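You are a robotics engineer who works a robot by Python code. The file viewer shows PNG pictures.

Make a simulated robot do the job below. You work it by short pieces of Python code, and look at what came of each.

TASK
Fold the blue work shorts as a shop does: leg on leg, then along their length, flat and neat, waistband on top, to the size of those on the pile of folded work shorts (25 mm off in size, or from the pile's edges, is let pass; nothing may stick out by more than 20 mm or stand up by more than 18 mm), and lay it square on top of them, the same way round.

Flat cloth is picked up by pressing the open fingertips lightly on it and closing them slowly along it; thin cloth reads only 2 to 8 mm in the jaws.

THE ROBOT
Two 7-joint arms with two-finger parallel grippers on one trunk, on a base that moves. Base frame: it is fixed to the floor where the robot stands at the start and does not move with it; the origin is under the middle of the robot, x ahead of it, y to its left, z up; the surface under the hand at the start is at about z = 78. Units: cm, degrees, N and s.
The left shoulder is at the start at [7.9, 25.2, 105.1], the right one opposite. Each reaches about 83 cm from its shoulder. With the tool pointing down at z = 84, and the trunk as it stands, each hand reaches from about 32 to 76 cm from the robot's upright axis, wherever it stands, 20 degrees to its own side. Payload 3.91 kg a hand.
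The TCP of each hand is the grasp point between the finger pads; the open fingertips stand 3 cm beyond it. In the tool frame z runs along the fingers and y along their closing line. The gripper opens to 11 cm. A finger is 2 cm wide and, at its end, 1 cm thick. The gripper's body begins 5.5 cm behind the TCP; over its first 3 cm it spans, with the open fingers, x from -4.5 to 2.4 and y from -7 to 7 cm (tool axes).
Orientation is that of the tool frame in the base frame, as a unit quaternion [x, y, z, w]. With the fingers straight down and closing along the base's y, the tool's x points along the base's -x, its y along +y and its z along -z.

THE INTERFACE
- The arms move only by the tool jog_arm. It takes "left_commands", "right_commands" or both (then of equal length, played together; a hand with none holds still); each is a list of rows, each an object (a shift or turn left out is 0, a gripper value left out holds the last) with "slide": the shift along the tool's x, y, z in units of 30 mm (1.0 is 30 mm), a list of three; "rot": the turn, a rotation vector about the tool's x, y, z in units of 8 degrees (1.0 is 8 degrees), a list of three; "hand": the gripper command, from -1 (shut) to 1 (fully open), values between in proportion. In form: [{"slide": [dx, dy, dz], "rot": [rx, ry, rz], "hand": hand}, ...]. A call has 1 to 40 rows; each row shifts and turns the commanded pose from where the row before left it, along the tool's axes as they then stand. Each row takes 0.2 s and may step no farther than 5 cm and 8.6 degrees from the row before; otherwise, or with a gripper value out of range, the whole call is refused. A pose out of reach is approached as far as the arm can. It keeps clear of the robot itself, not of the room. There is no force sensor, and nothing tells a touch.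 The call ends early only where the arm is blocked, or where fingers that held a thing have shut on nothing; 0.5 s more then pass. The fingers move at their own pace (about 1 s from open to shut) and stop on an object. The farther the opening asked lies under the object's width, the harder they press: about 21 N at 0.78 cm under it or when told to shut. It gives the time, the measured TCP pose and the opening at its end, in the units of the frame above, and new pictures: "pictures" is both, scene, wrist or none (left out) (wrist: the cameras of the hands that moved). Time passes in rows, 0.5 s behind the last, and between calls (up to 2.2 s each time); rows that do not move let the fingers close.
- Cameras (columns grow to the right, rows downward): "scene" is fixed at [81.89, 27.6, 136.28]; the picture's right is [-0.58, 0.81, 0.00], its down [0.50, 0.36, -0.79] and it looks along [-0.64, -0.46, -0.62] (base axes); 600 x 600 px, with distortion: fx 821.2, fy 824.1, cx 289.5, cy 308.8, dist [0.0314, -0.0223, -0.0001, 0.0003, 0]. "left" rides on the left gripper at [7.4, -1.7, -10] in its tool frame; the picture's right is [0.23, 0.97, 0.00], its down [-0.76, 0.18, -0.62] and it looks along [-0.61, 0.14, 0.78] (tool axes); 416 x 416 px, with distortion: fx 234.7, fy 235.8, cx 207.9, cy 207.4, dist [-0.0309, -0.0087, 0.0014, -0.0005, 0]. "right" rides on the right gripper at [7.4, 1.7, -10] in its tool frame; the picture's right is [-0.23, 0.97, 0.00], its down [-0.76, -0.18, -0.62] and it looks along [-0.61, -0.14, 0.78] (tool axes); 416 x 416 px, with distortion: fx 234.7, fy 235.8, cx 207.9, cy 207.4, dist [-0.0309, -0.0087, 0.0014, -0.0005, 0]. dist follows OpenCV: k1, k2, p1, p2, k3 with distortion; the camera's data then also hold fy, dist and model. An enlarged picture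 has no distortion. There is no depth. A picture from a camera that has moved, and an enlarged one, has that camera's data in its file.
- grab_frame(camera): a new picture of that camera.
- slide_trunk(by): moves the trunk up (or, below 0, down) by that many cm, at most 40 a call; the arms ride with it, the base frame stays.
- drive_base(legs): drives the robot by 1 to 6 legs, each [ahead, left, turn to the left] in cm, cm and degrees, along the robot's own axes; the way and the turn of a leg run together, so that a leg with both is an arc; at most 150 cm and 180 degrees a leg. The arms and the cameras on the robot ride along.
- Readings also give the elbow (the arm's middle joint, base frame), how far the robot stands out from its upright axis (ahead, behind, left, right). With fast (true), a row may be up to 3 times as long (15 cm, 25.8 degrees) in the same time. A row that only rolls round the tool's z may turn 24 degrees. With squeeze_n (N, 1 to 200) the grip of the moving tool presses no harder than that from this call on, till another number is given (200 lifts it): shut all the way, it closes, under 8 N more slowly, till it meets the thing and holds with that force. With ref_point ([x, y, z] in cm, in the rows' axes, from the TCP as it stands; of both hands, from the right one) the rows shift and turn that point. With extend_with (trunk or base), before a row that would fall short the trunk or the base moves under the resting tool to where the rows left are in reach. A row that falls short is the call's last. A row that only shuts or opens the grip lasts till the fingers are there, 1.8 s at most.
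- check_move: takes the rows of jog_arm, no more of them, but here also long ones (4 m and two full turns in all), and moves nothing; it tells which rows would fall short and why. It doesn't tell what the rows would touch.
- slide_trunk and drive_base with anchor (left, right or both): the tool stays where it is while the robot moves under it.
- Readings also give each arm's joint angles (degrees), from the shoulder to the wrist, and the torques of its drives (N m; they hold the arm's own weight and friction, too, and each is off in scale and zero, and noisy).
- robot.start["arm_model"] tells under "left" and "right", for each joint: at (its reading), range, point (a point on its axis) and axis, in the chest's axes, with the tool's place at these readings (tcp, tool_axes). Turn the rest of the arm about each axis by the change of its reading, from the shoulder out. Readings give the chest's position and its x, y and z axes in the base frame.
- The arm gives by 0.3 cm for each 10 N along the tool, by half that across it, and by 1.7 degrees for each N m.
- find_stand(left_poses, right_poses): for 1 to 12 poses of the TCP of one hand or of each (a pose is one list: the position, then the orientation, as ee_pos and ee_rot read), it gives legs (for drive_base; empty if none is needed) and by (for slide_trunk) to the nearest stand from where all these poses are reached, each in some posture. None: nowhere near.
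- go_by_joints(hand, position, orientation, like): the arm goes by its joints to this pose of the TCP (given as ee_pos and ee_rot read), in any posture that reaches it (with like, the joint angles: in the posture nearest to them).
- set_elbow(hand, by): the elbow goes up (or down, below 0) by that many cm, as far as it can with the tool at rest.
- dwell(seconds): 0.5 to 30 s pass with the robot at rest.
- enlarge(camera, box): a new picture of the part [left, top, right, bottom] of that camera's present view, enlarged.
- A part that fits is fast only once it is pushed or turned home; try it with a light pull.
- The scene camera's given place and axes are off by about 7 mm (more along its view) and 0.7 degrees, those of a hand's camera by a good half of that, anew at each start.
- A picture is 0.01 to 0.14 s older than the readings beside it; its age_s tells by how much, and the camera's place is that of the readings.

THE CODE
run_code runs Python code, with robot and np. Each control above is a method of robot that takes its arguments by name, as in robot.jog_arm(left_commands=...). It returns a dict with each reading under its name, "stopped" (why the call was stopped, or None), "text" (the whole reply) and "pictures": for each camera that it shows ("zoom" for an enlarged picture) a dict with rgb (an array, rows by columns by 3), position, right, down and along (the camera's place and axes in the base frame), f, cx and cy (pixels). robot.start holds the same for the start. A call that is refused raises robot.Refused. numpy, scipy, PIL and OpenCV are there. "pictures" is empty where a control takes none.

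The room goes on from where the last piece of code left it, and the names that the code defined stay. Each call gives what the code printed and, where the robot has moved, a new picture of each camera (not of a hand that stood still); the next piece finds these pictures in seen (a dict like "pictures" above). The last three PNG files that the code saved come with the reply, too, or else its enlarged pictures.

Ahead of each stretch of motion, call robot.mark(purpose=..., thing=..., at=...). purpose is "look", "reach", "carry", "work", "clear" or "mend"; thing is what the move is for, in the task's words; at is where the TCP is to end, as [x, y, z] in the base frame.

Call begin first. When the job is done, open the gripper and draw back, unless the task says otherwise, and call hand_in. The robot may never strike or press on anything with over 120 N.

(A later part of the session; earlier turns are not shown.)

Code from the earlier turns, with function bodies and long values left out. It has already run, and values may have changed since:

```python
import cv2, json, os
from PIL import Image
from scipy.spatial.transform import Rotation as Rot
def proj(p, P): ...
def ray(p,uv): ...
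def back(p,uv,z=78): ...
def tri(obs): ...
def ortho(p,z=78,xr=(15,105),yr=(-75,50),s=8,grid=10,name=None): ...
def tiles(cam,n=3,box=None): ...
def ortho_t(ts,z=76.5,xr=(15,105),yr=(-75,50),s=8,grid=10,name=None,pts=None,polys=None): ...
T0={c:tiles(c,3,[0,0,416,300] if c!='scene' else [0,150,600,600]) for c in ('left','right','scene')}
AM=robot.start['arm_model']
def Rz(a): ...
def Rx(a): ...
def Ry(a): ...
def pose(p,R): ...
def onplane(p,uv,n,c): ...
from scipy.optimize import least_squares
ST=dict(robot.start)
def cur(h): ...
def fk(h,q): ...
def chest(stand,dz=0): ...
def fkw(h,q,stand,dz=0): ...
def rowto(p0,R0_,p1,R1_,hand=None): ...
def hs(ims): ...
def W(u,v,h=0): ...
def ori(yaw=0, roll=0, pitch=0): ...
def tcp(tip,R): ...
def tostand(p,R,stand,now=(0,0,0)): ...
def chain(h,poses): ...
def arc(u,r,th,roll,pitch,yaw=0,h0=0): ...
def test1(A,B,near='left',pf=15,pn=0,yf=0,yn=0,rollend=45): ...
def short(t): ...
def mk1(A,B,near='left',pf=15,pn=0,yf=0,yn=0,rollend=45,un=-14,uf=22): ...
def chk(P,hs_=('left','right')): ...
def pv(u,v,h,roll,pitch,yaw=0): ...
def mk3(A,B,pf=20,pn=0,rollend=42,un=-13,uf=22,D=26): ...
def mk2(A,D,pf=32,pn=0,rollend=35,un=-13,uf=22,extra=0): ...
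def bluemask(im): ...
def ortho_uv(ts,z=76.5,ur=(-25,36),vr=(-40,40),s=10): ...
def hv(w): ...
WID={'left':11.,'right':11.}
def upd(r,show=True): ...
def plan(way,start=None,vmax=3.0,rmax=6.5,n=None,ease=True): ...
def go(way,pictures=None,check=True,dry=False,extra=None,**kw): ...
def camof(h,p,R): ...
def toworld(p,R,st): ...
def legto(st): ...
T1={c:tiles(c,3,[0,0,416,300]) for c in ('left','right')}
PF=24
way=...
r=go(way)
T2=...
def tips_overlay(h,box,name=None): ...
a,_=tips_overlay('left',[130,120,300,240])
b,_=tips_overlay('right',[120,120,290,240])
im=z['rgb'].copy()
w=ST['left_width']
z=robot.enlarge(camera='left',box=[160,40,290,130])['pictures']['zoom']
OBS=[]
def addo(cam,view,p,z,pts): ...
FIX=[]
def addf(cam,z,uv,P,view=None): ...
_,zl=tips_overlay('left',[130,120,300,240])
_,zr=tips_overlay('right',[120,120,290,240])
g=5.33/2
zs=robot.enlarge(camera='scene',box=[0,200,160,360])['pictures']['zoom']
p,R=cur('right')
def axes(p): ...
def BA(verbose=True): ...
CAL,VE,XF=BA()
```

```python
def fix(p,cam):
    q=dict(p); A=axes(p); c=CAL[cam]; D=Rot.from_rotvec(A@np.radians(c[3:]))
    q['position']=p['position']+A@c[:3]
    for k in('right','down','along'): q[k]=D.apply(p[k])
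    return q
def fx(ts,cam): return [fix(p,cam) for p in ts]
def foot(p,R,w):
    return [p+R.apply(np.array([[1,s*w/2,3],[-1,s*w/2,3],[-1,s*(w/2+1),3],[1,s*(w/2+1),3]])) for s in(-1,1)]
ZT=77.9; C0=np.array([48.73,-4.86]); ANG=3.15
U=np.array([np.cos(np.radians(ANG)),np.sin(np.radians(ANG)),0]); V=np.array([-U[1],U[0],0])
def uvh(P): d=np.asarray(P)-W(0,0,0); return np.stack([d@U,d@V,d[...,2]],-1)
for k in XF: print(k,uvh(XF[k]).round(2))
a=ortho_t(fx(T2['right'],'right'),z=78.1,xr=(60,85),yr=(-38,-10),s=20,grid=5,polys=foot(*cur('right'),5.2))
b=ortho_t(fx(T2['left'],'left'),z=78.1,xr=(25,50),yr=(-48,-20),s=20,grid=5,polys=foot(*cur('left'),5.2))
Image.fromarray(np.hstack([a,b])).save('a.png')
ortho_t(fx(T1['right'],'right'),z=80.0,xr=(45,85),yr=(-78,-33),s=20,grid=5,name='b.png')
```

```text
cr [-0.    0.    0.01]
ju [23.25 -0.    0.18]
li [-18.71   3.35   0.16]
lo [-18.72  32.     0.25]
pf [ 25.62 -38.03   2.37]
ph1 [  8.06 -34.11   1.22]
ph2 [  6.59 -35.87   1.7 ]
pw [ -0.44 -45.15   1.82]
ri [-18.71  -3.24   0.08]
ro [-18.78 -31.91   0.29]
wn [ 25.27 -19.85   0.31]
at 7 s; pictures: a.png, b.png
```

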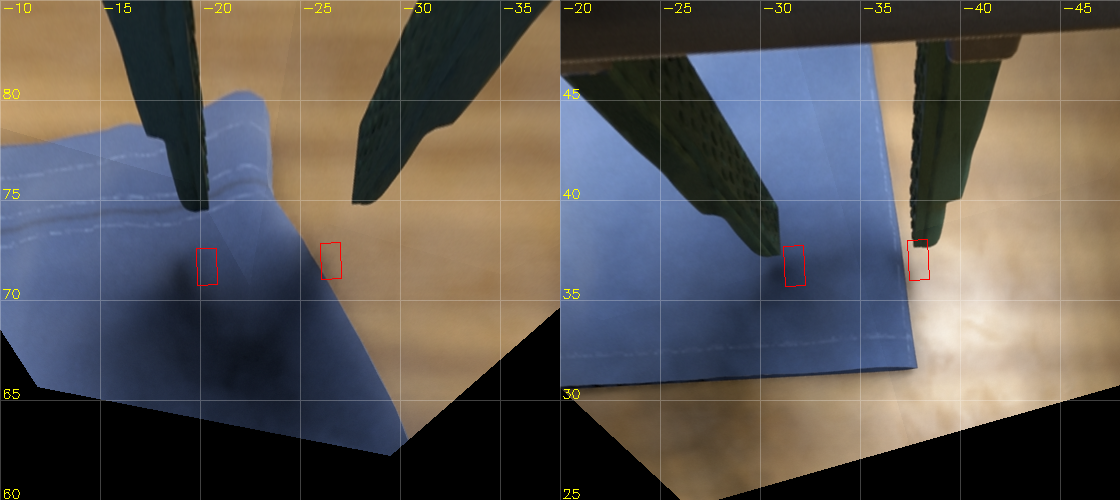

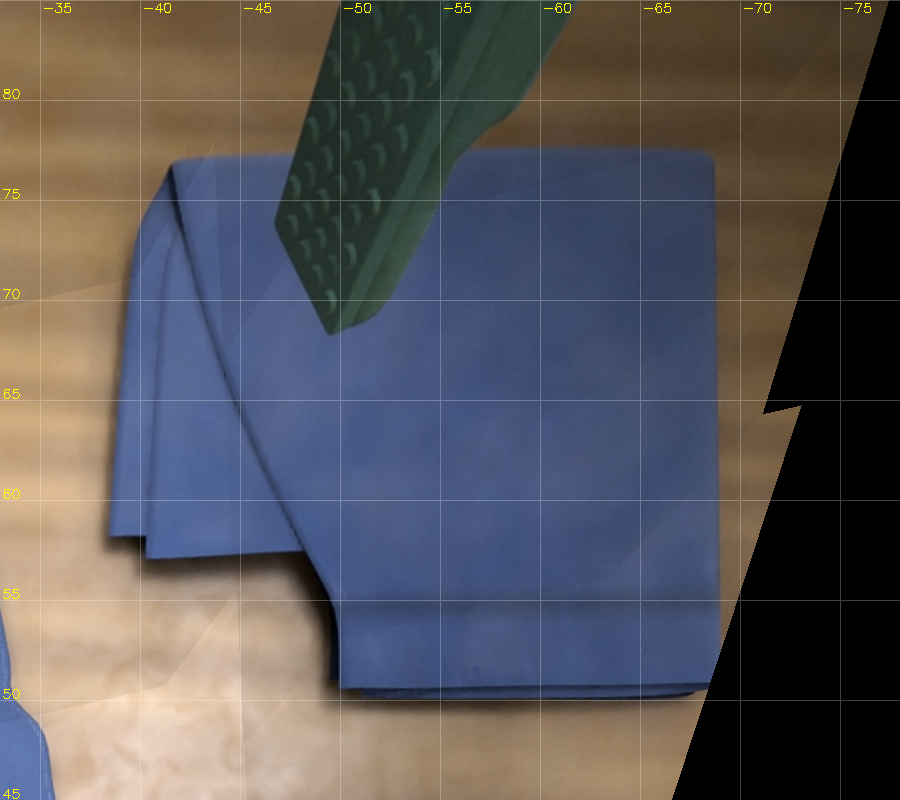

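```python
def jac(h):
    q=ST[h+'_joint angles']; m=AM[h]; Rc=np.array(ST['chest axes']).T
    Rm=np.eye(3); t=np.zeros(3); A=[];Pn=[]
    for i in range(7):
        a=np.array(m['axis'][i]); a=a/np.linalg.norm(a); c=np.array(m['point'][i])
        A.append(Rm@a); Pn.append(Rm@c+t)
        Ri=Rot.from_rotvec(a*np.radians(q[i]-m['at'][i])).as_matrix(); t=Rm@(c-Ri@c)+t; Rm=Rm@Ri
    tip=Rm@(np.array(m['tcp'])+3*np.array(m['tool_axes'][2]))+t
    return np.array([Rc@np.cross(A[i],tip-Pn[i])/100 for i in range(7)])
SIG=np.array([.3,.3,.2,.15,.06,.06,.04])
def fz(h,t0):
    J=jac(h)[:,2]/SIG; d=(np.array(ST[h+'_joint torques'])-t0)/SIG
    return float(-(J@d)/(J@J))
for h in('left','right'): print(h,uvh(cur(h)[0]+3*cur(h)[1].apply([0,0,1])).round(2), jac(h)[:,2].round(2))
G={'left':dict(u=-13.5,v=-28.35,pitch=0,h=0.0),'right':dict(u=22.0,v=-18.75,pitch=PF,h=0.4)}
def gp(h,dh,dv=0): g=G[h]; return pv(g['u'],g['v']+dv,g['h']+dh,-1.5,g['pitch'])
r=go({h:[(*gp(h,2.0),None),(*gp(h,0.9),None)] for h in G},vmax=0.9)
TQ0={h:np.array(ST[h+'_joint torques']) for h in G}
```

```text
left [-13.49 -29.24   3.45] [ 0.23  0.06  0.33 -0.04  0.   -0.   -0.  ]
right [ 22.04 -19.81   3.69] [ 0.6   0.01  0.32 -0.08 -0.08 -0.01 -0.  ]
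stopped: None t 8.8 base [2.96, -35.98, 26.1] chest [8.53, -33.38, 106.17]
left [ 36.8  -33.9   81.87] tip uvh [-13.51 -28.28   0.97] w 5.16 q [130.5, -11.9, -102.5, 101.6, 94.7, -75.9, 89.4] tq [20.16, 2.94, 7.32, -1.46, -0.04, -0.04, 0.03] elb [31.81, -4.8, 108.7]
right [ 70.55 -22.5   81.94] tip uvh [ 22.04 -18.73   1.3 ] w 5.16 q [127.9, 25.4, -108.2, 80.1, -107.1, 69.1, -96.6] tq [21.25, 0.29, 7.27, -1.65, -0.47, 0.0, 0.04] elb [54.3, -52.11, 106.91]
 err left [-0.01  0.09  0.07] [-0.35 -0.05  0.17]
 err right [0.04 0.01 0.  ] [-0.04 -0.06  0.44]
at 9 s; pictures: scene, right, left
```

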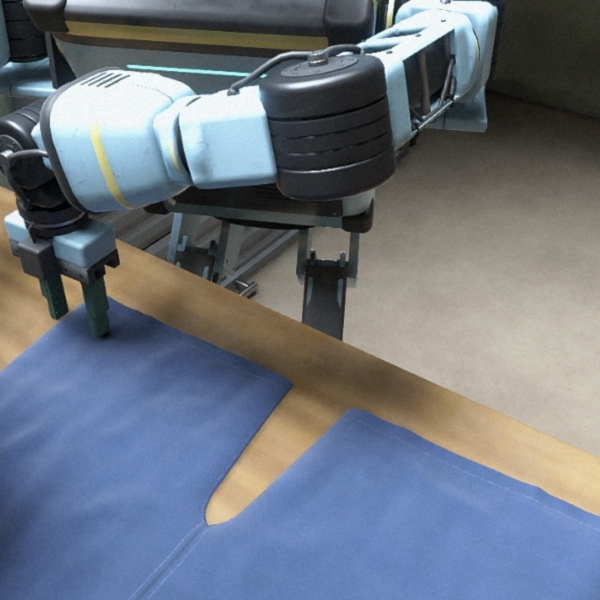

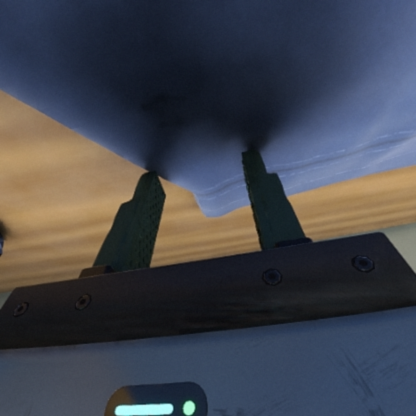

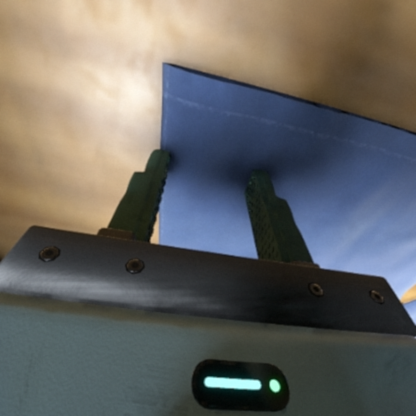

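```python
def vrow(h,dw,hand=None):
    R=cur(h)[1]; row={'slide':[float(v) for v in R.inv().apply(dw)/3]}
    if hand is not None: row['hand']=float(hand)
    return row
def touch(hands,steps,F=4.5):
    act=list(hands); tot={h:0 for h in hands}
    for s in steps:
        r=upd(robot.jog_arm(**{h+'_commands':[vrow(h,[0,0,-s])] for h in act}),False)
        for h in list(act):
            tot[h]+=s; p,R=cur(h); f=fz(h,TQ0[h])
            print(h,'down',round(tot[h],2),'tip',uvh(p+3*R.apply([0,0,1])).round(2),'F',round(f,1),ST[h+'_joint torques'],r['stopped'])
            if f>F: act.remove(h)
        if not act: break
touch(['left','right'],[0.45,0.3,0.25,0.2,0.2])
a,_=tips_overlay('left',[130,120,300,240]); b,_=tips_overlay('right',[120,120,290,240])
Image.fromarray(np.hstack([a,b])).save('a.png')
z=robot.enlarge(camera='scene',box=[10,250,150,390])['pictures']['zoom']; Image.fromarray(z['rgb']).save('b.png')
```

```text
left down 0.45 tip [-13.52 -28.26   0.5 ] F -1.3 [20.92, 2.64, 7.66, -1.17, -0.09, -0.07, -0.11] None
right down 0.45 tip [ 22.05 -18.77   0.85] F -0.0 [21.82, 0.36, 7.14, -1.64, -0.37, 0.1, 0.0] None
left down 0.75 tip [-13.53 -28.29   0.23] F 0.6 [19.75, 2.68, 7.22, -1.5, -0.13, -0.02, 0.01] None
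right down 0.75 tip [ 22.05 -18.75   0.54] F -0.1 [21.7, -0.59, 7.09, -1.95, -0.39, -0.01, 0.02] None
left down 1.0 tip [-13.52 -28.29   0.1 ] F 3.3 [19.46, 1.94, 6.39, -0.92, -0.05, -0.02, -0.07] None
right down 1.0 tip [ 22.04 -18.79   0.42] F 2.3 [20.47, -1.07, 6.39, -1.67, -0.12, 0.03, 0.01] None
left down 1.2 tip [-13.53 -28.31   0.08] F 9.5 [17.07, 1.24, 4.67, -1.38, -0.02, 0.18, -0.05] None
right down 1.2 tip [ 22.04 -18.78   0.4 ] F 5.3 [17.79, -1.33, 5.96, -1.64, 0.14, -0.22, 0.16] None
at 12 s; pictures: scene, right, left, a.png, b.png
```

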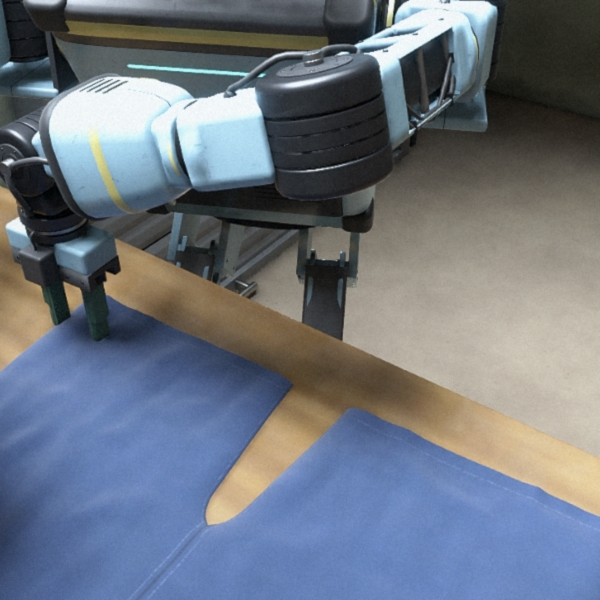

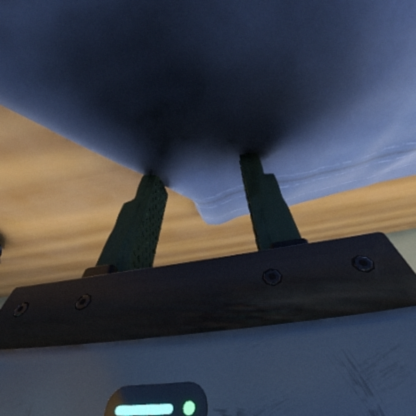

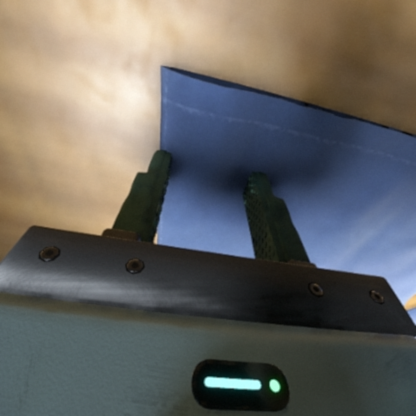

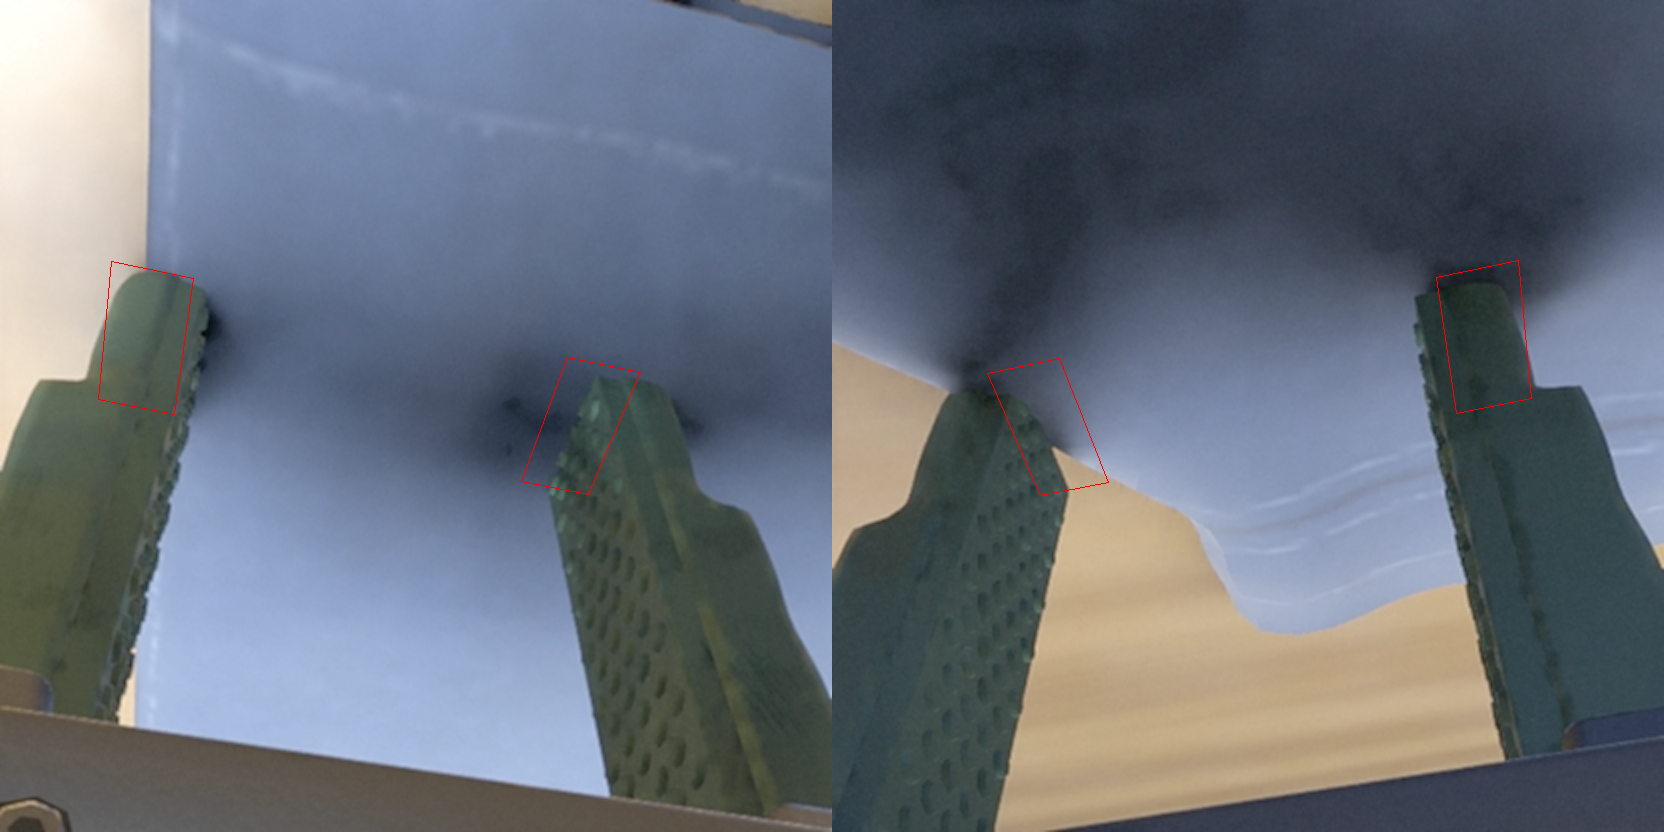

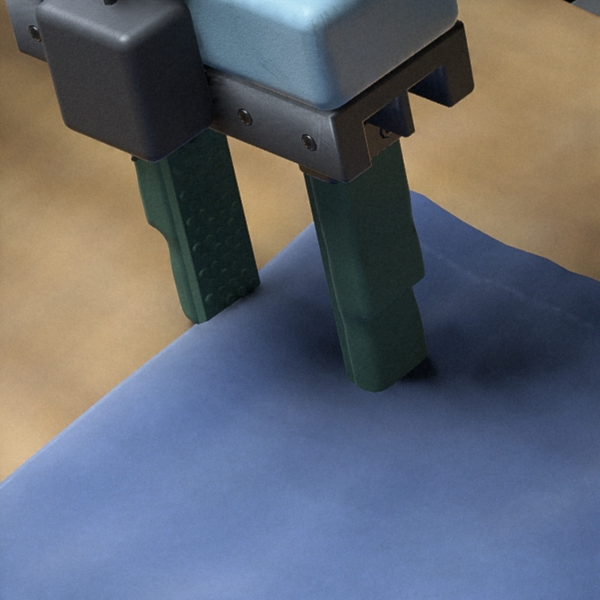

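```python
print(ST['left_width'],ST['right_width'])
def close_rows(h,w0,shift,n=9,wend=0.5):
    rows=[vrow(h,np.array(shift)/n,hv(w0+(wend-w0)*(i+1)/n)) for i in range(n)]
    return rows+[{'hand':-1.0},{'hand':-1.0}]
robot.mark(purpose='reach',thing='blue work shorts, outer edge of the right leg',at=[float(v) for v in cur('right')[0]+V*2.2])
r=upd(robot.jog_arm(left_commands=close_rows('left',4.9,V*2.2),right_commands=close_rows('right',4.9,V*2.2)))
WID.update(left=0,right=0)
print([fz(h,TQ0[h]) for h in G])
def zoom(cam,box,g=1.0,k=1):
    im=robot.enlarge(camera=cam,box=box)['pictures']['zoom']['rgb']
    if k!=1: im=cv2.resize(im,None,fx=k,fy=k,interpolation=cv2.INTER_CUBIC)
    return (255*(im/255.)**g).astype(np.uint8)
Image.fromarray(hs([zoom('left',[110,70,310,270],.6,1.44),zoom('right',[110,70,310,270],.6,1.44),zoom('scene',[10,250,170,410],.8)])).save('a.png')
```

```text
4.84 4.88
stopped: None t 19.1 base [2.96, -35.98, 26.1] chest [8.46, -33.42, 106.17]
left [ 36.7  -31.92  81.01] tip uvh [-13.5  -26.29   0.11] w 0.66 q [130.8, -9.1, -104.4, 104.0, 93.8, -74.3, 88.9] tq [19.23, 2.26, 4.69, -0.42, 0.12, -0.49, -0.05] elb [31.5, -3.22, 108.79]
right [ 70.36 -20.43  81.  ] tip uvh [ 21.97 -16.67   0.36] w 0.88 q [126.3, 21.3, -108.0, 75.6, -107.4, 69.1, -96.4] tq [18.97, -1.51, 5.88, -2.02, -0.11, -0.48, 0.01] elb [53.99, -49.7, 106.1]
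[7.574229756482234, 3.6174025226265494]
at 19 s; pictures: scene, right, left, a.png
```

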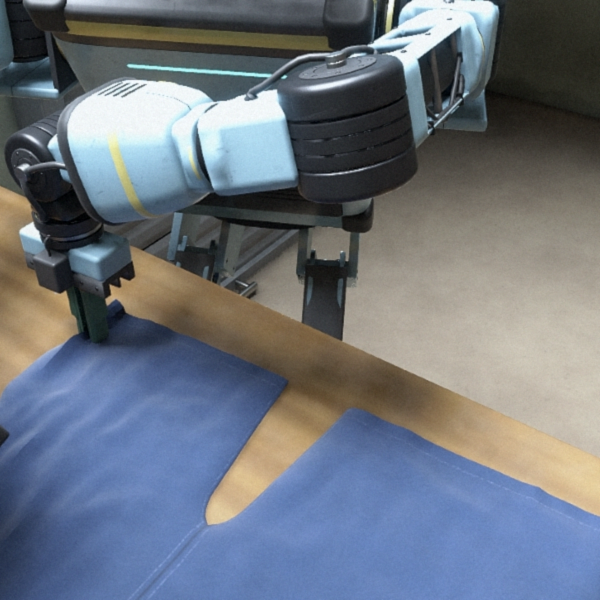

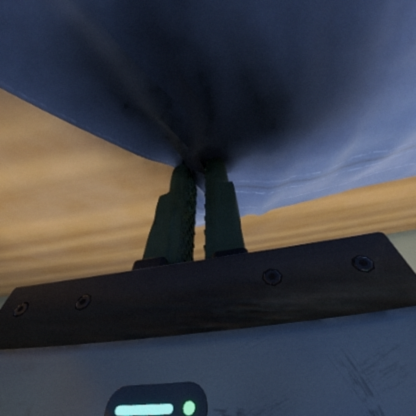

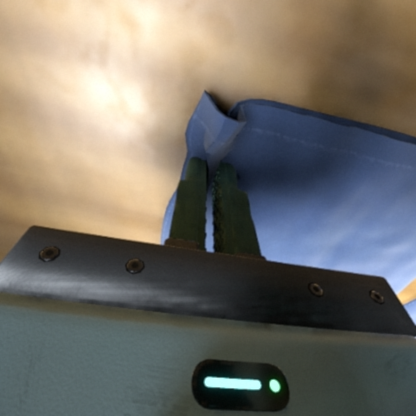

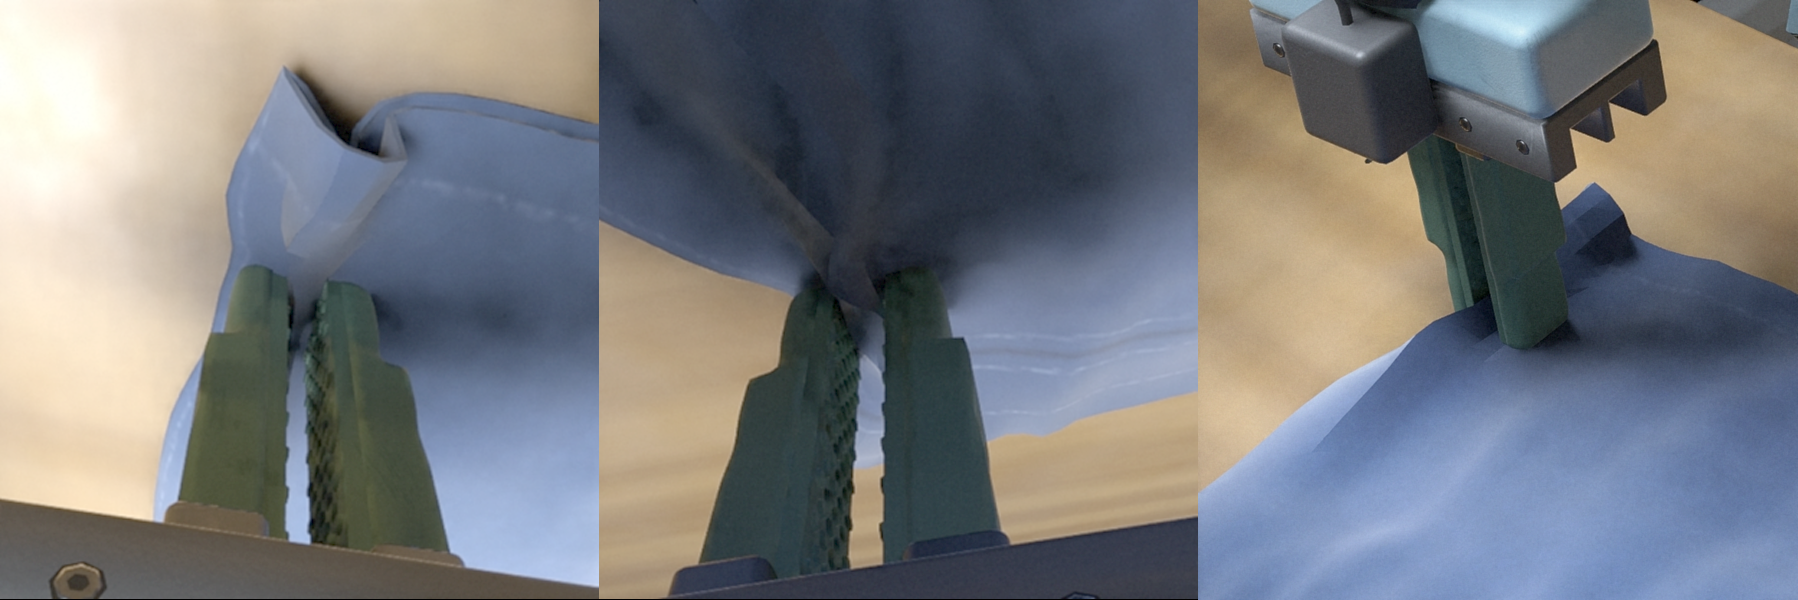

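```python
way={'left':[(*pv(-13.45,-24.6,6,0,0),),(*pv(-13.3,-19.7,14.5,2,0),),(*pv(-13.2,-12,21,6,0),)],
     'right':[(*pv(22,-15.8,3.9,0,PF),),(*pv(21.9,-13.9,8.1,2,PF),),(*pv(21.9,-11.5,11.5,6,PF),)]}
robot.mark(purpose='work',thing='blue work shorts: fold leg on leg',at=[float(v) for v in pv(21.9,16.3,1.8,38,PF)[0]])
r=go(way,vmax=2.2)
```

```text
stopped: None t 22.4 base [2.96, -35.98, 26.1] chest [8.51, -33.36, 106.22]
left [ 36.19 -17.08 101.6 ] tip uvh [-13.19 -11.82  20.72] w 0.24 q [142.8, 22.1, -83.2, 112.8, 114.7, -90.0, 70.4] tq [22.94, -0.12, 6.73, -2.44, 0.09, -0.09, -0.13] elb [21.59, 11.89, 116.4]
right [ 70.09 -14.82  91.92] tip uvh [ 22.01 -11.4   11.3 ] w 0.72 q [133.9, 7.6, -104.0, 58.2, -99.0, 83.6, -107.2] tq [23.33, 0.86, 5.8, -2.62, -0.59, 0.05, 0.04] elb [51.3, -42.3, 110.79]
 err left [-0.    0.17 -0.28] [ 0.04 -0.05  0.18]
 err right [ 0.1   0.1  -0.21] [ 0.1  -0.13 -0.18]
at 22 s; pictures: scene, right, left
```

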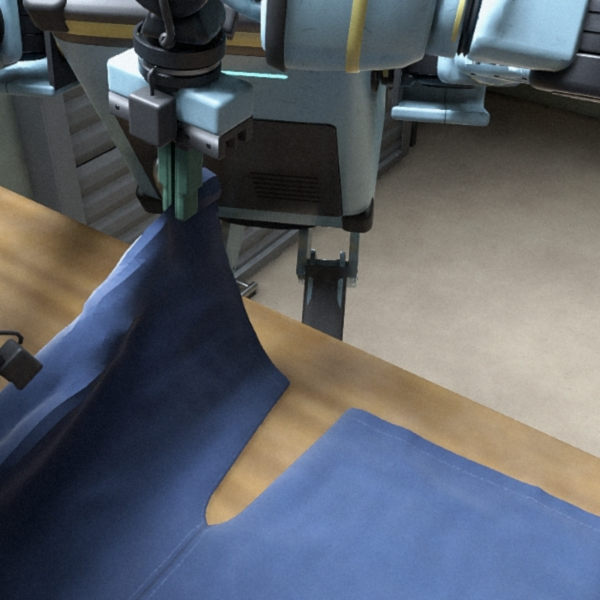

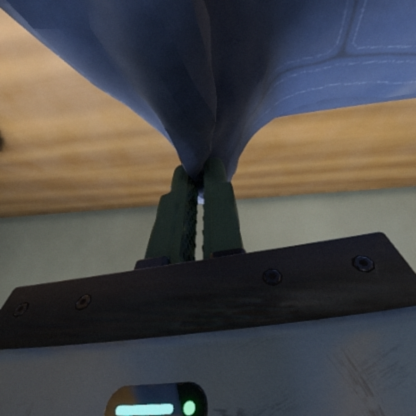

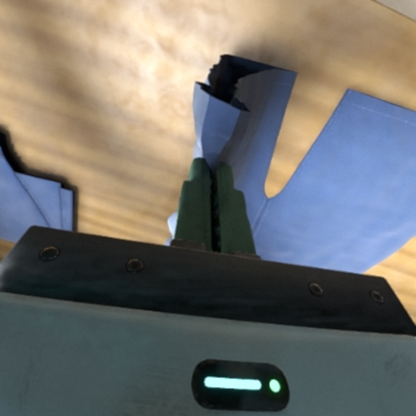

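```python
Image.fromarray(hs([zoom('left',[160,30,320,190],.6,1.7),zoom('right',[100,20,330,250],.6,1.7)])).save('a.png')
Image.fromarray(hs([zoom('scene',[80,130,300,350],.6,1.2),zoom('scene',[0,200,330,530],.6,1.2)])).save('b.png')
```

```text
at 23 s; pictures: a.png, b.png
```

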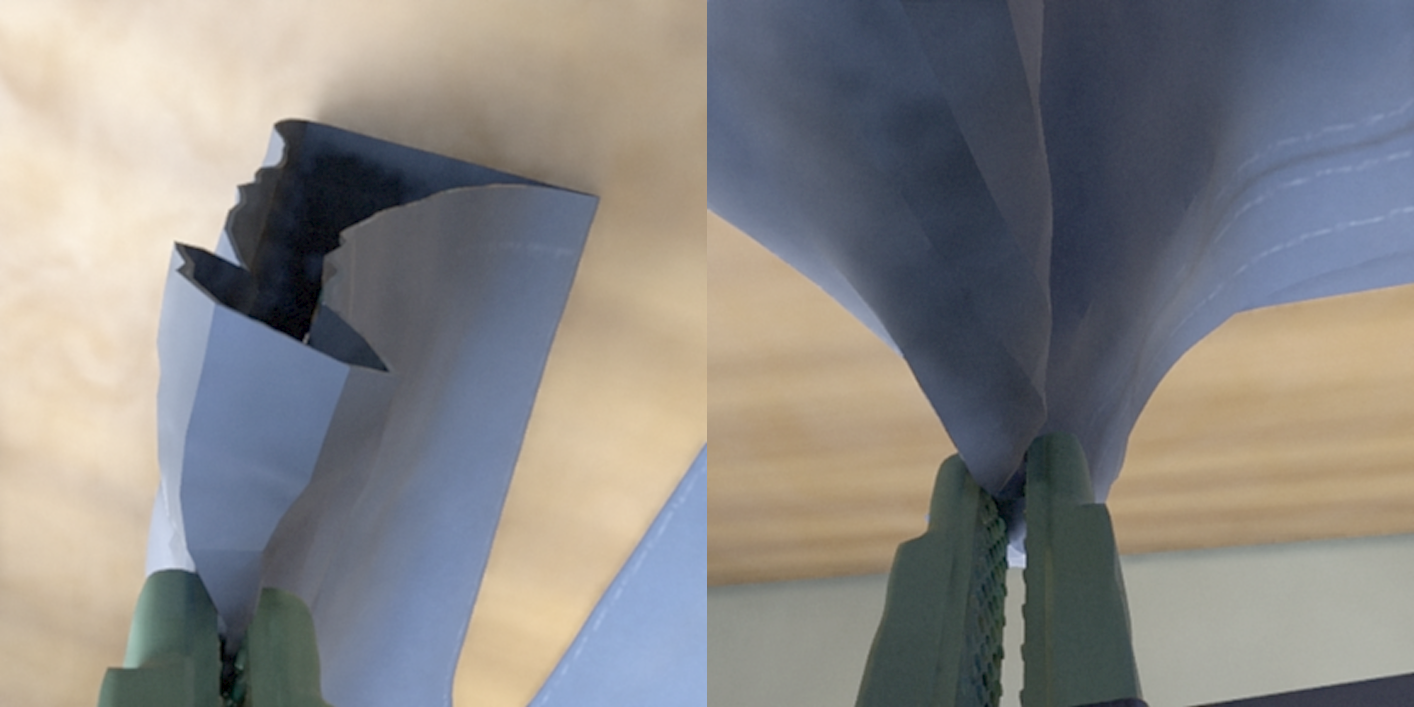

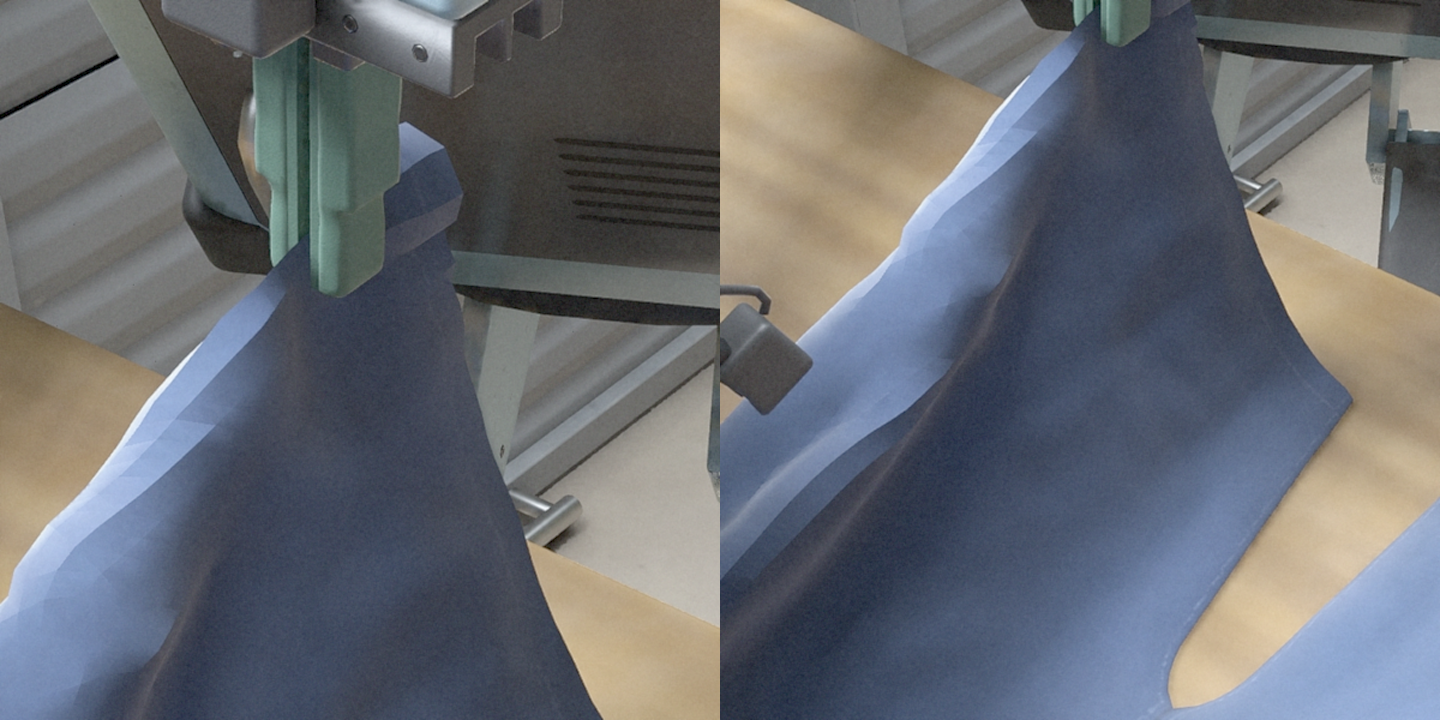

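```python
x,y,hd=ST['robot x, y, heading']; D=22.6
r=upd(robot.drive_base(legs=[legto((x+D*V[0],y+D*V[1],hd))]))
```

```text
stopped: None t 25.6 base [2.01, -13.37, 25.8] chest [7.19, -10.78, 106.21]
left [ 34.93   5.38 101.56] tip uvh [-13.22  10.67  20.68] w 0.24 q [142.8, 22.0, -83.3, 112.8, 114.7, -89.9, 70.4] tq [22.64, 1.5, 7.25, -3.23, 0.04, 0.03, -0.04] elb [20.59, 34.39, 116.4]
right [68.85  7.43 91.88] tip uvh [21.99 10.87 11.26] w 0.72 q [133.9, 7.7, -104.0, 58.4, -99.0, 83.5, -107.1] tq [23.35, 0.67, 5.97, -2.92, -0.56, 0.07, 0.01] elb [50.0, -19.92, 110.81]
at 26 s; pictures: scene, right, left
```

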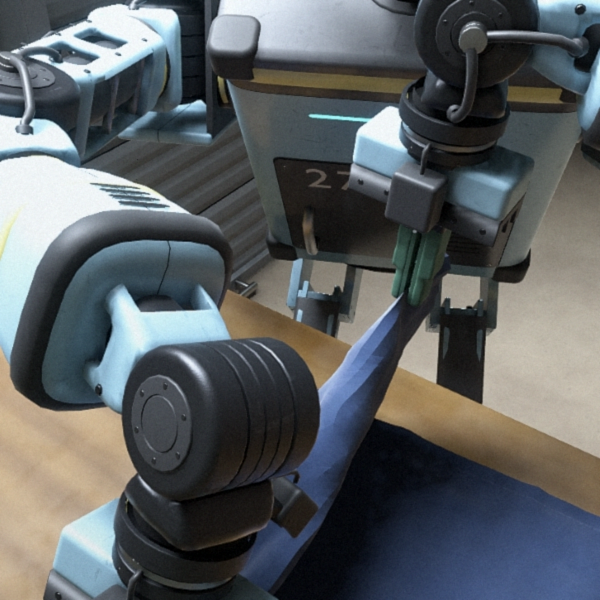

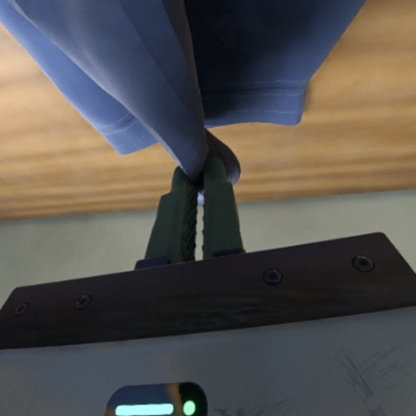

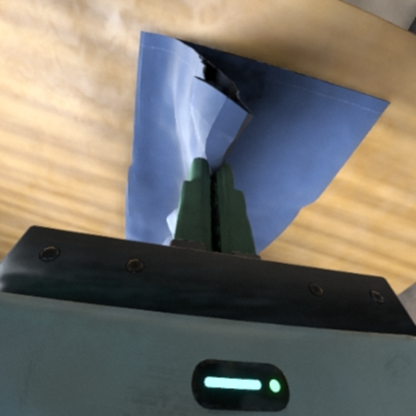

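```python
def ouv(ts,h=0.15,ur=(-25,36),vr=(-12,40),s=14,polys=None,g=0.8,grid=5,pts=None):
    im,us,vs=ortho_uv(ts,ZT+h,ur,vr,s); im=(255*(im/255.)**g).astype(np.uint8); ov=im.copy()
    for u in range(int(np.ceil(ur[0]/grid)*grid),int(ur[1])+1,grid):
        r=int(round((ur[1]-u)*s)); cv2.line(ov,(0,r),(im.shape[1],r),(255,255,255),1)
        for q in(im,ov): cv2.putText(q,str(u),(2,r-2),0,.45,(255,255,0),1)
    for v in range(int(np.ceil(vr[0]/grid)*grid),int(vr[1])+1,grid):
        c=int(round((vr[1]-v)*s)); cv2.line(ov,(c,0),(c,im.shape[0]),(255,255,255),1)
        for q in(im,ov): cv2.putText(q,str(v),(c+2,12),0,.45,(255,255,0),1)
    im=cv2.addWeighted(im,.78,ov,.22,0)
    for pl in polys or []:
        a=uvh(pl); cv2.polylines(im,[np.stack([(vr[1]-a[:,1])*s,(ur[1]-a[:,0])*s],1).round().astype(np.int32)],True,(255,0,0),1)
    return im
def shots(c,n=2):
    return fx(tiles(c,n,[0,0,416,300] if c!='scene' else [0,200,600,600]),c)
OUT=[(-18.75,3.3),(-18.75,32),(-2,30.4),(0,29.1),(5,28.4),(10,27.1),(15,25.3),(20,23.0),(25.3,19.9),(29,19.9),(29,0),(0,0),(-2,1.5)]
OL=np.array([W(u,v) for u,v in OUT])
T3={c:shots(c) for c in('left','right')}
Image.fromarray(hs([ouv(T3[c],polys=[OL]) for c in T3])).save('a.png')
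```

```text
at 26 s; pictures: a.png
```

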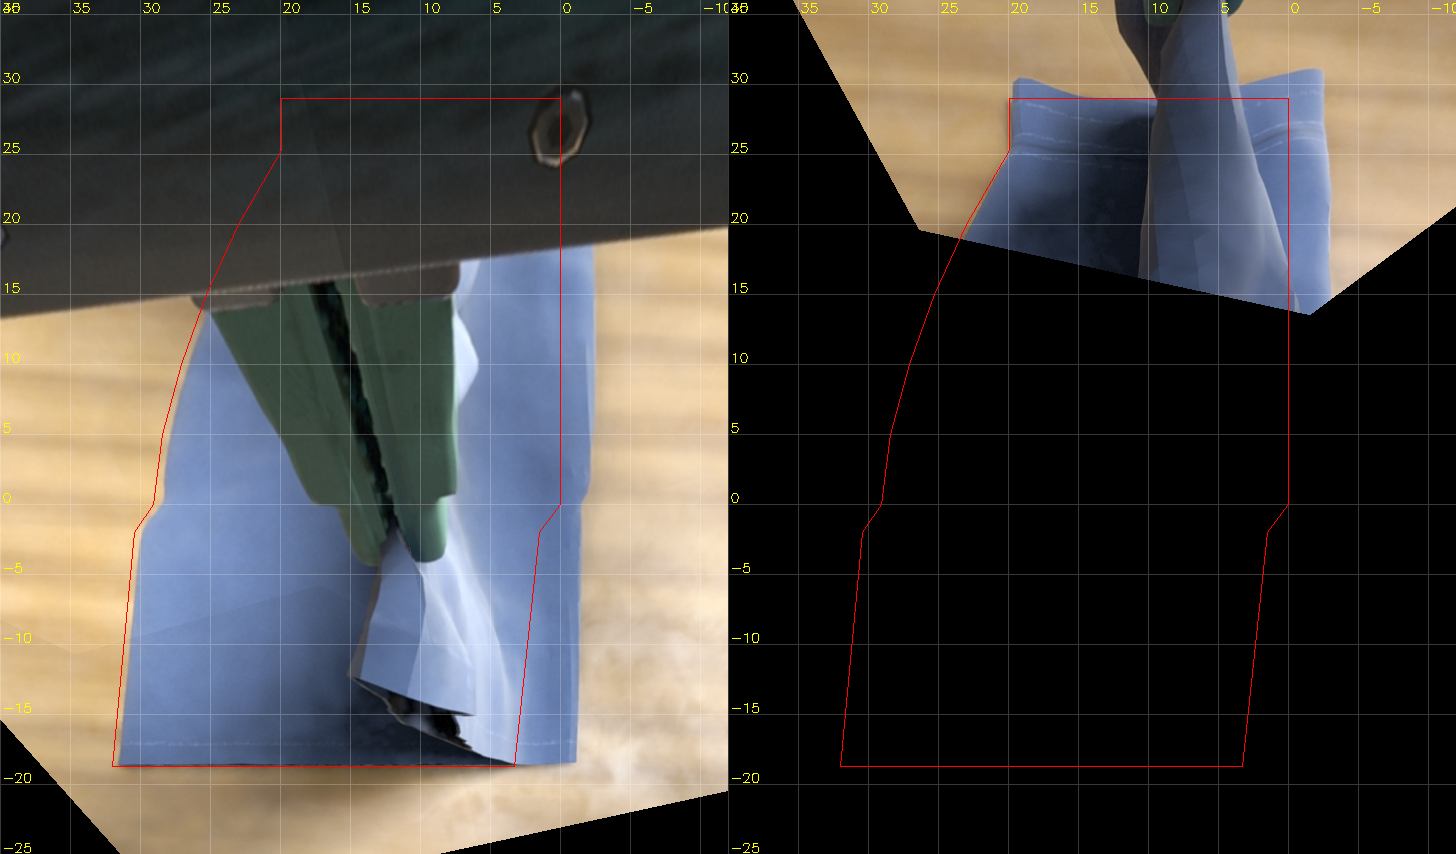

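```python
def chkway(way,stand=None):
    now=ST['robot x, y, heading']
    P={h:[tostand(a[0],a[1],stand or now,now) for a in w] for h,w in way.items()}
    return P
mid={'left':[pv(-13.3,20.5,14,20,0)],'right':[pv(21.9,14.3,8.3,16,PF)]}
print('mid now',chk(chkway(mid)))
end={'left':[pv(-13.3,20.5,14,20,0),pv(-13.4,28.5,1.6,42,0),pv(-13.4,36,8,42,0)],'right':[pv(21.9,14.3,8.3,16,PF),pv(22,18.5,1.8,38,PF),pv(19,24,8,38,PF)]}
for B in [(1,0,26),(2,2,26),(1,4,24),(3,4,24),(2,0,30),(2,2,28)]:
    P=chkway(end,B); P0=chkway(mid)
    print(B,chk({h:P0[h]+P[h] for h in P}))
```

```text
mid now OK
(1, 0, 26) right row 4 (row 4: the arm would meet the robot's body; short by 2.2 cm and 0.0 degrees
(2, 2, 26) OK
(1, 4, 24) OK
(3, 4, 24) OK
(2, 0, 30) OK
(2, 2, 28) OK
at 26 s; pictures: scene
```

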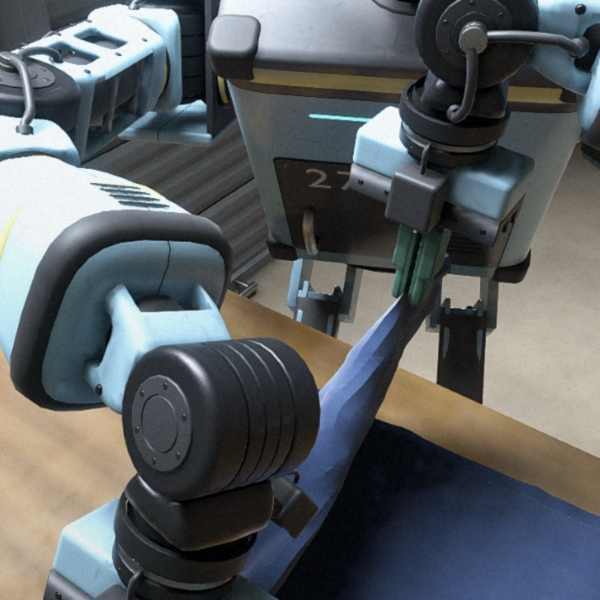

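```python
now=ST['robot x, y, heading']
for B in [(2,3,25),(2,2.5,25.8),(1.5,4,23)]:
    P={h:[tostand(*cur(h),tuple(np.array(now)+(np.array(B)-now)*f),now) for f in (.25,.5,.75,1)]+[tostand(a[0],a[1],B,now) for a in end[h]] for h in end}
    print(B,chk(P))
```

```text
(2, 3, 25) OK
(2, 2.5, 25.8) OK
(1.5, 4, 23) OK
at 26 s; pictures: scene
```

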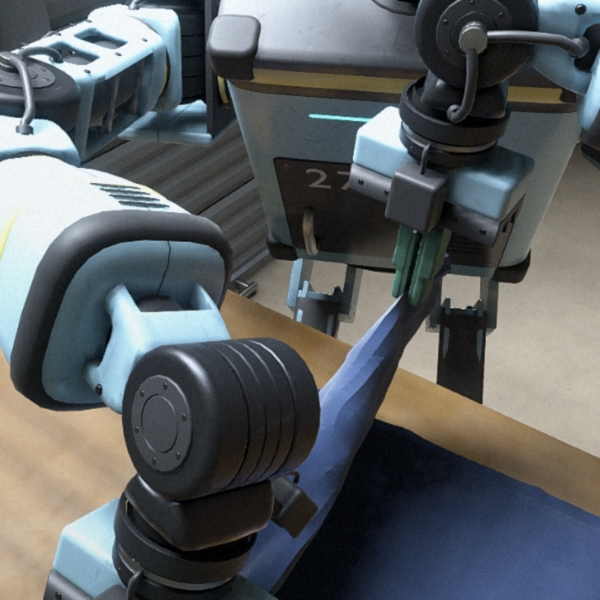

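```python
r=upd(robot.drive_base(legs=[legto((2,3,25))],anchor='both'))
if r['stopped'] is None and ST['left_width']>0.1:
    way={'left':[(*pv(-13.3,19.5,15,18,0),),(*pv(-13.4,25,7.5,32,0),),(*pv(-13.4,27.2,2.8,42,0),)],
         'right':[(*pv(21.9,14.2,8.6,16,PF),),(*pv(22,16.4,5.2,28,PF),),(*pv(22,17.3,2.8,37,PF),)]}
    r=go(way,vmax=2.2,rmax=4)
    T4={c:shots(c) for c in('left','right')}
    Image.fromarray(hs([ouv(T4[c],h=0.6,polys=[OL]) for c in T4])).save('a.png')
```

```text
stopped: None t 29.8 base [2.04, 3.51, 25.0] chest [7.4, 5.64, 106.25]
left [ 35.09   5.46 101.59] tip uvh [-13.06  10.75  20.71] w 0.24 q [146.3, -3.5, -82.4, 101.0, 114.8, -85.3, 84.1] tq [20.03, 5.04, 7.08, -2.93, -0.03, -0.01, -0.03] elb [27.79, 37.39, 118.7]
right [69.01  7.55 91.88] tip uvh [22.16 10.98 11.26] w 0.72 q [138.4, 35.8, -105.7, 91.6, -102.7, 83.4, -102.5] tq [19.76, -1.96, 7.39, -2.99, -0.51, 0.08, -0.01] elb [52.01, -20.31, 112.01]
stopped: None t 33.5 base [2.04, 3.51, 25.0] chest [7.39, 5.63, 106.22]
left [33.69 23.58 82.91] tip uvh [-13.45  27.21   2.78] w 0.24 q [108.0, 44.5, -88.1, 122.1, 103.8, -54.8, 46.7] tq [21.51, 0.79, 6.75, 1.59, 0.16, 0.23, 0.01] elb [12.11, 59.02, 98.6]
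right [68.42 15.18 82.85] tip uvh [21.97 17.27  2.76] w 0.24 q [127.1, 4.0, -116.9, 57.9, -105.6, 97.1, -112.6] tq [22.32, -0.29, 4.99, -3.21, -0.65, 0.52, -0.01] elb [49.6, -2.11, 106.3]
 err left [-0.06  0.01 -0.02] [-0.09 -0.11  0.08]
 err right [-0.02 -0.02 -0.04] [-0.11  0.16 -0.14]
at 33 s; pictures: scene, right, left, a.png
```

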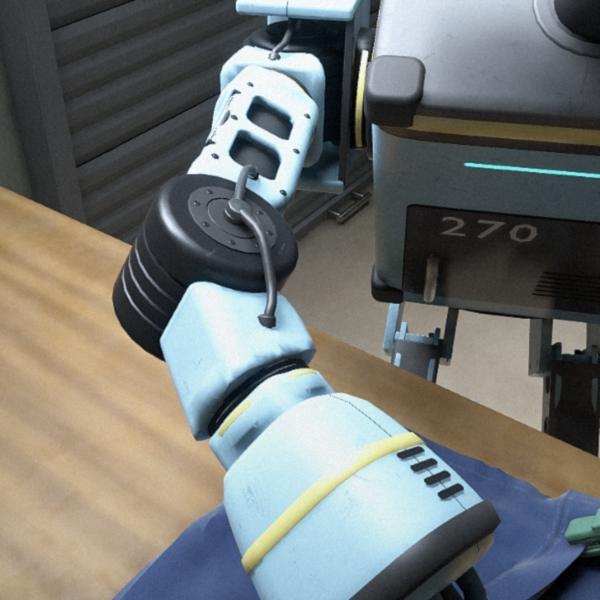

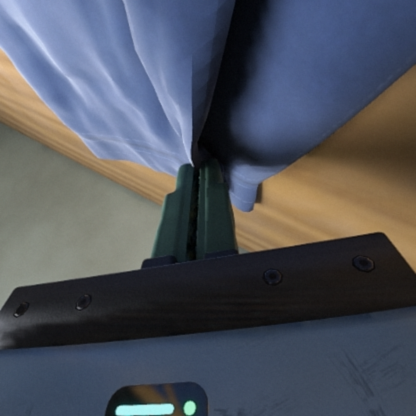

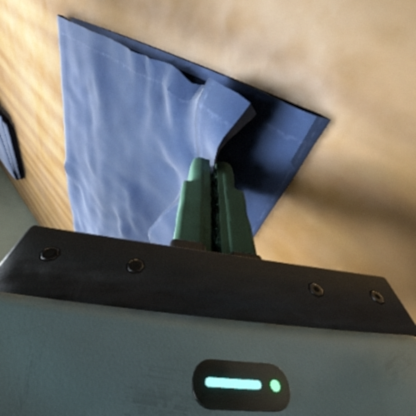

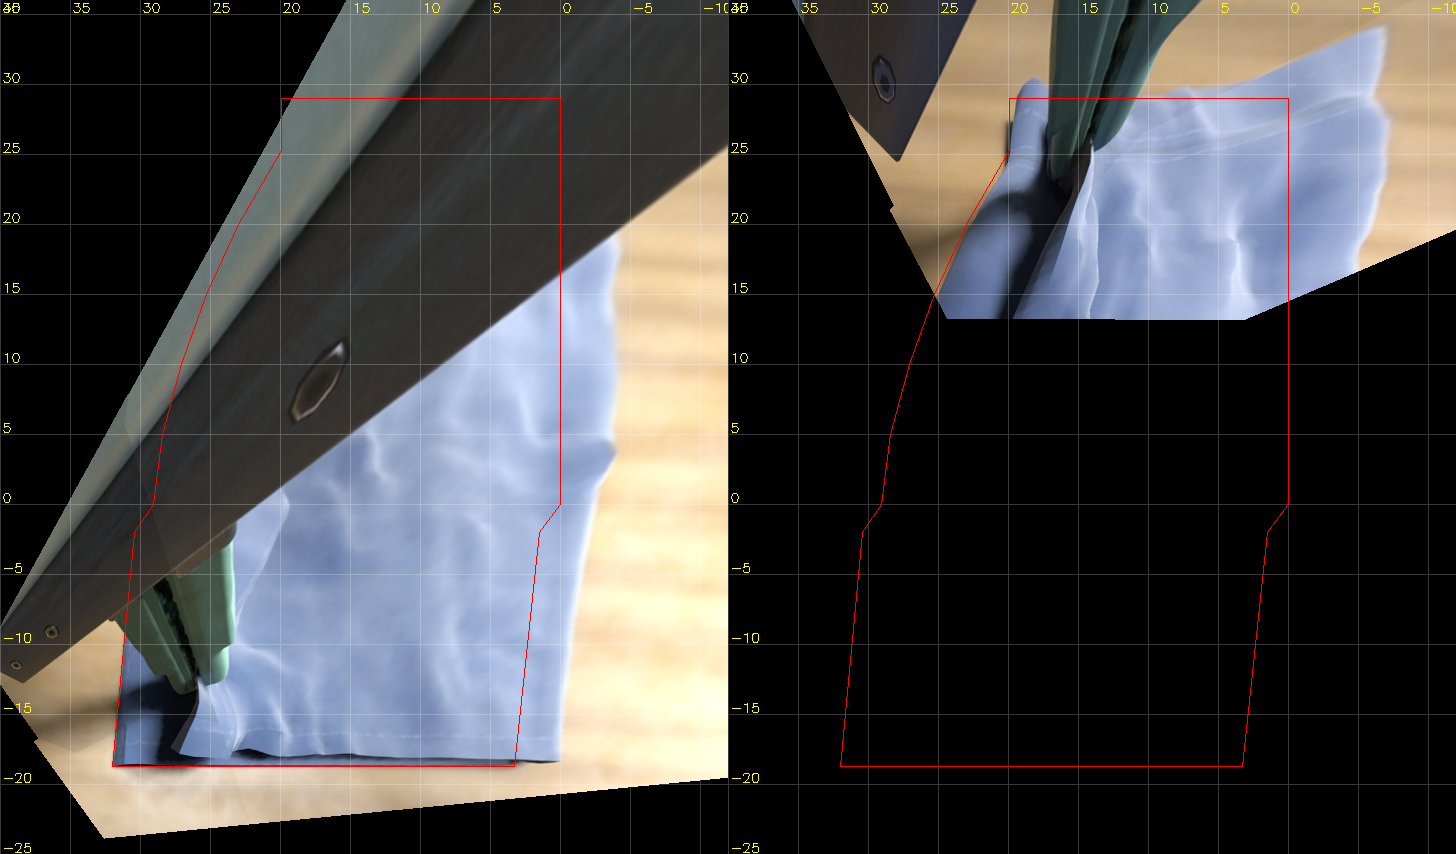

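```python
way={'left':[(*pv(-13.5,28.0,1.8,42,0),)],'right':[(*pv(22,18.2,2.0,37,PF),)]}
rows,_=plan(way,n=3,ease=False)
for h in way:
    R=way[h][0][1]; yv=R.apply([0,1,0]); s=1 if yv[2]>0 else -1
    rows[h+'_commands']+=[{'slide':[0,s*0.34/3,0],'hand':hv(0.3+0.7*(i+1))} for i in range(6)]
print(robot.check_move(**rows)['text'])
r=upd(robot.jog_arm(**rows)); WID.update(left=4.5,right=4.5)
Image.fromarray(hs([zoom('left',[110,30,340,260],.6,1.7),zoom('right',[90,30,320,260],.6,1.7)])).save('a.png')
T4={c:shots(c) for c in('left','right')}
Image.fromarray(hs([ouv(T4[c],h=0.8,polys=[OL]) for c in T4])).save('b.png')
```

```text
every row is in reach
stopped: None t 35.7 base [2.04, 3.51, 25.0] chest [7.38, 5.64, 106.22]
left [33.69 22.82 83.3 ] tip uvh [-13.5   26.46   3.17] w 4.48 q [108.2, 43.4, -87.7, 122.5, 103.1, -55.0, 48.6] tq [21.15, 1.43, 7.08, 1.67, 0.24, 0.4, -0.12] elb [12.61, 58.7, 98.59]
right [68.43 14.5  83.36] tip uvh [21.98 16.61  3.27] w 4.48 q [128.2, 5.9, -116.9, 61.2, -105.9, 97.0, -111.6] tq [22.73, 0.26, 5.28, -3.04, -0.51, 0.6, 0.04] elb [50.1, -3.09, 106.9]
at 36 s; pictures: scene, right, left, a.png, b.png
```

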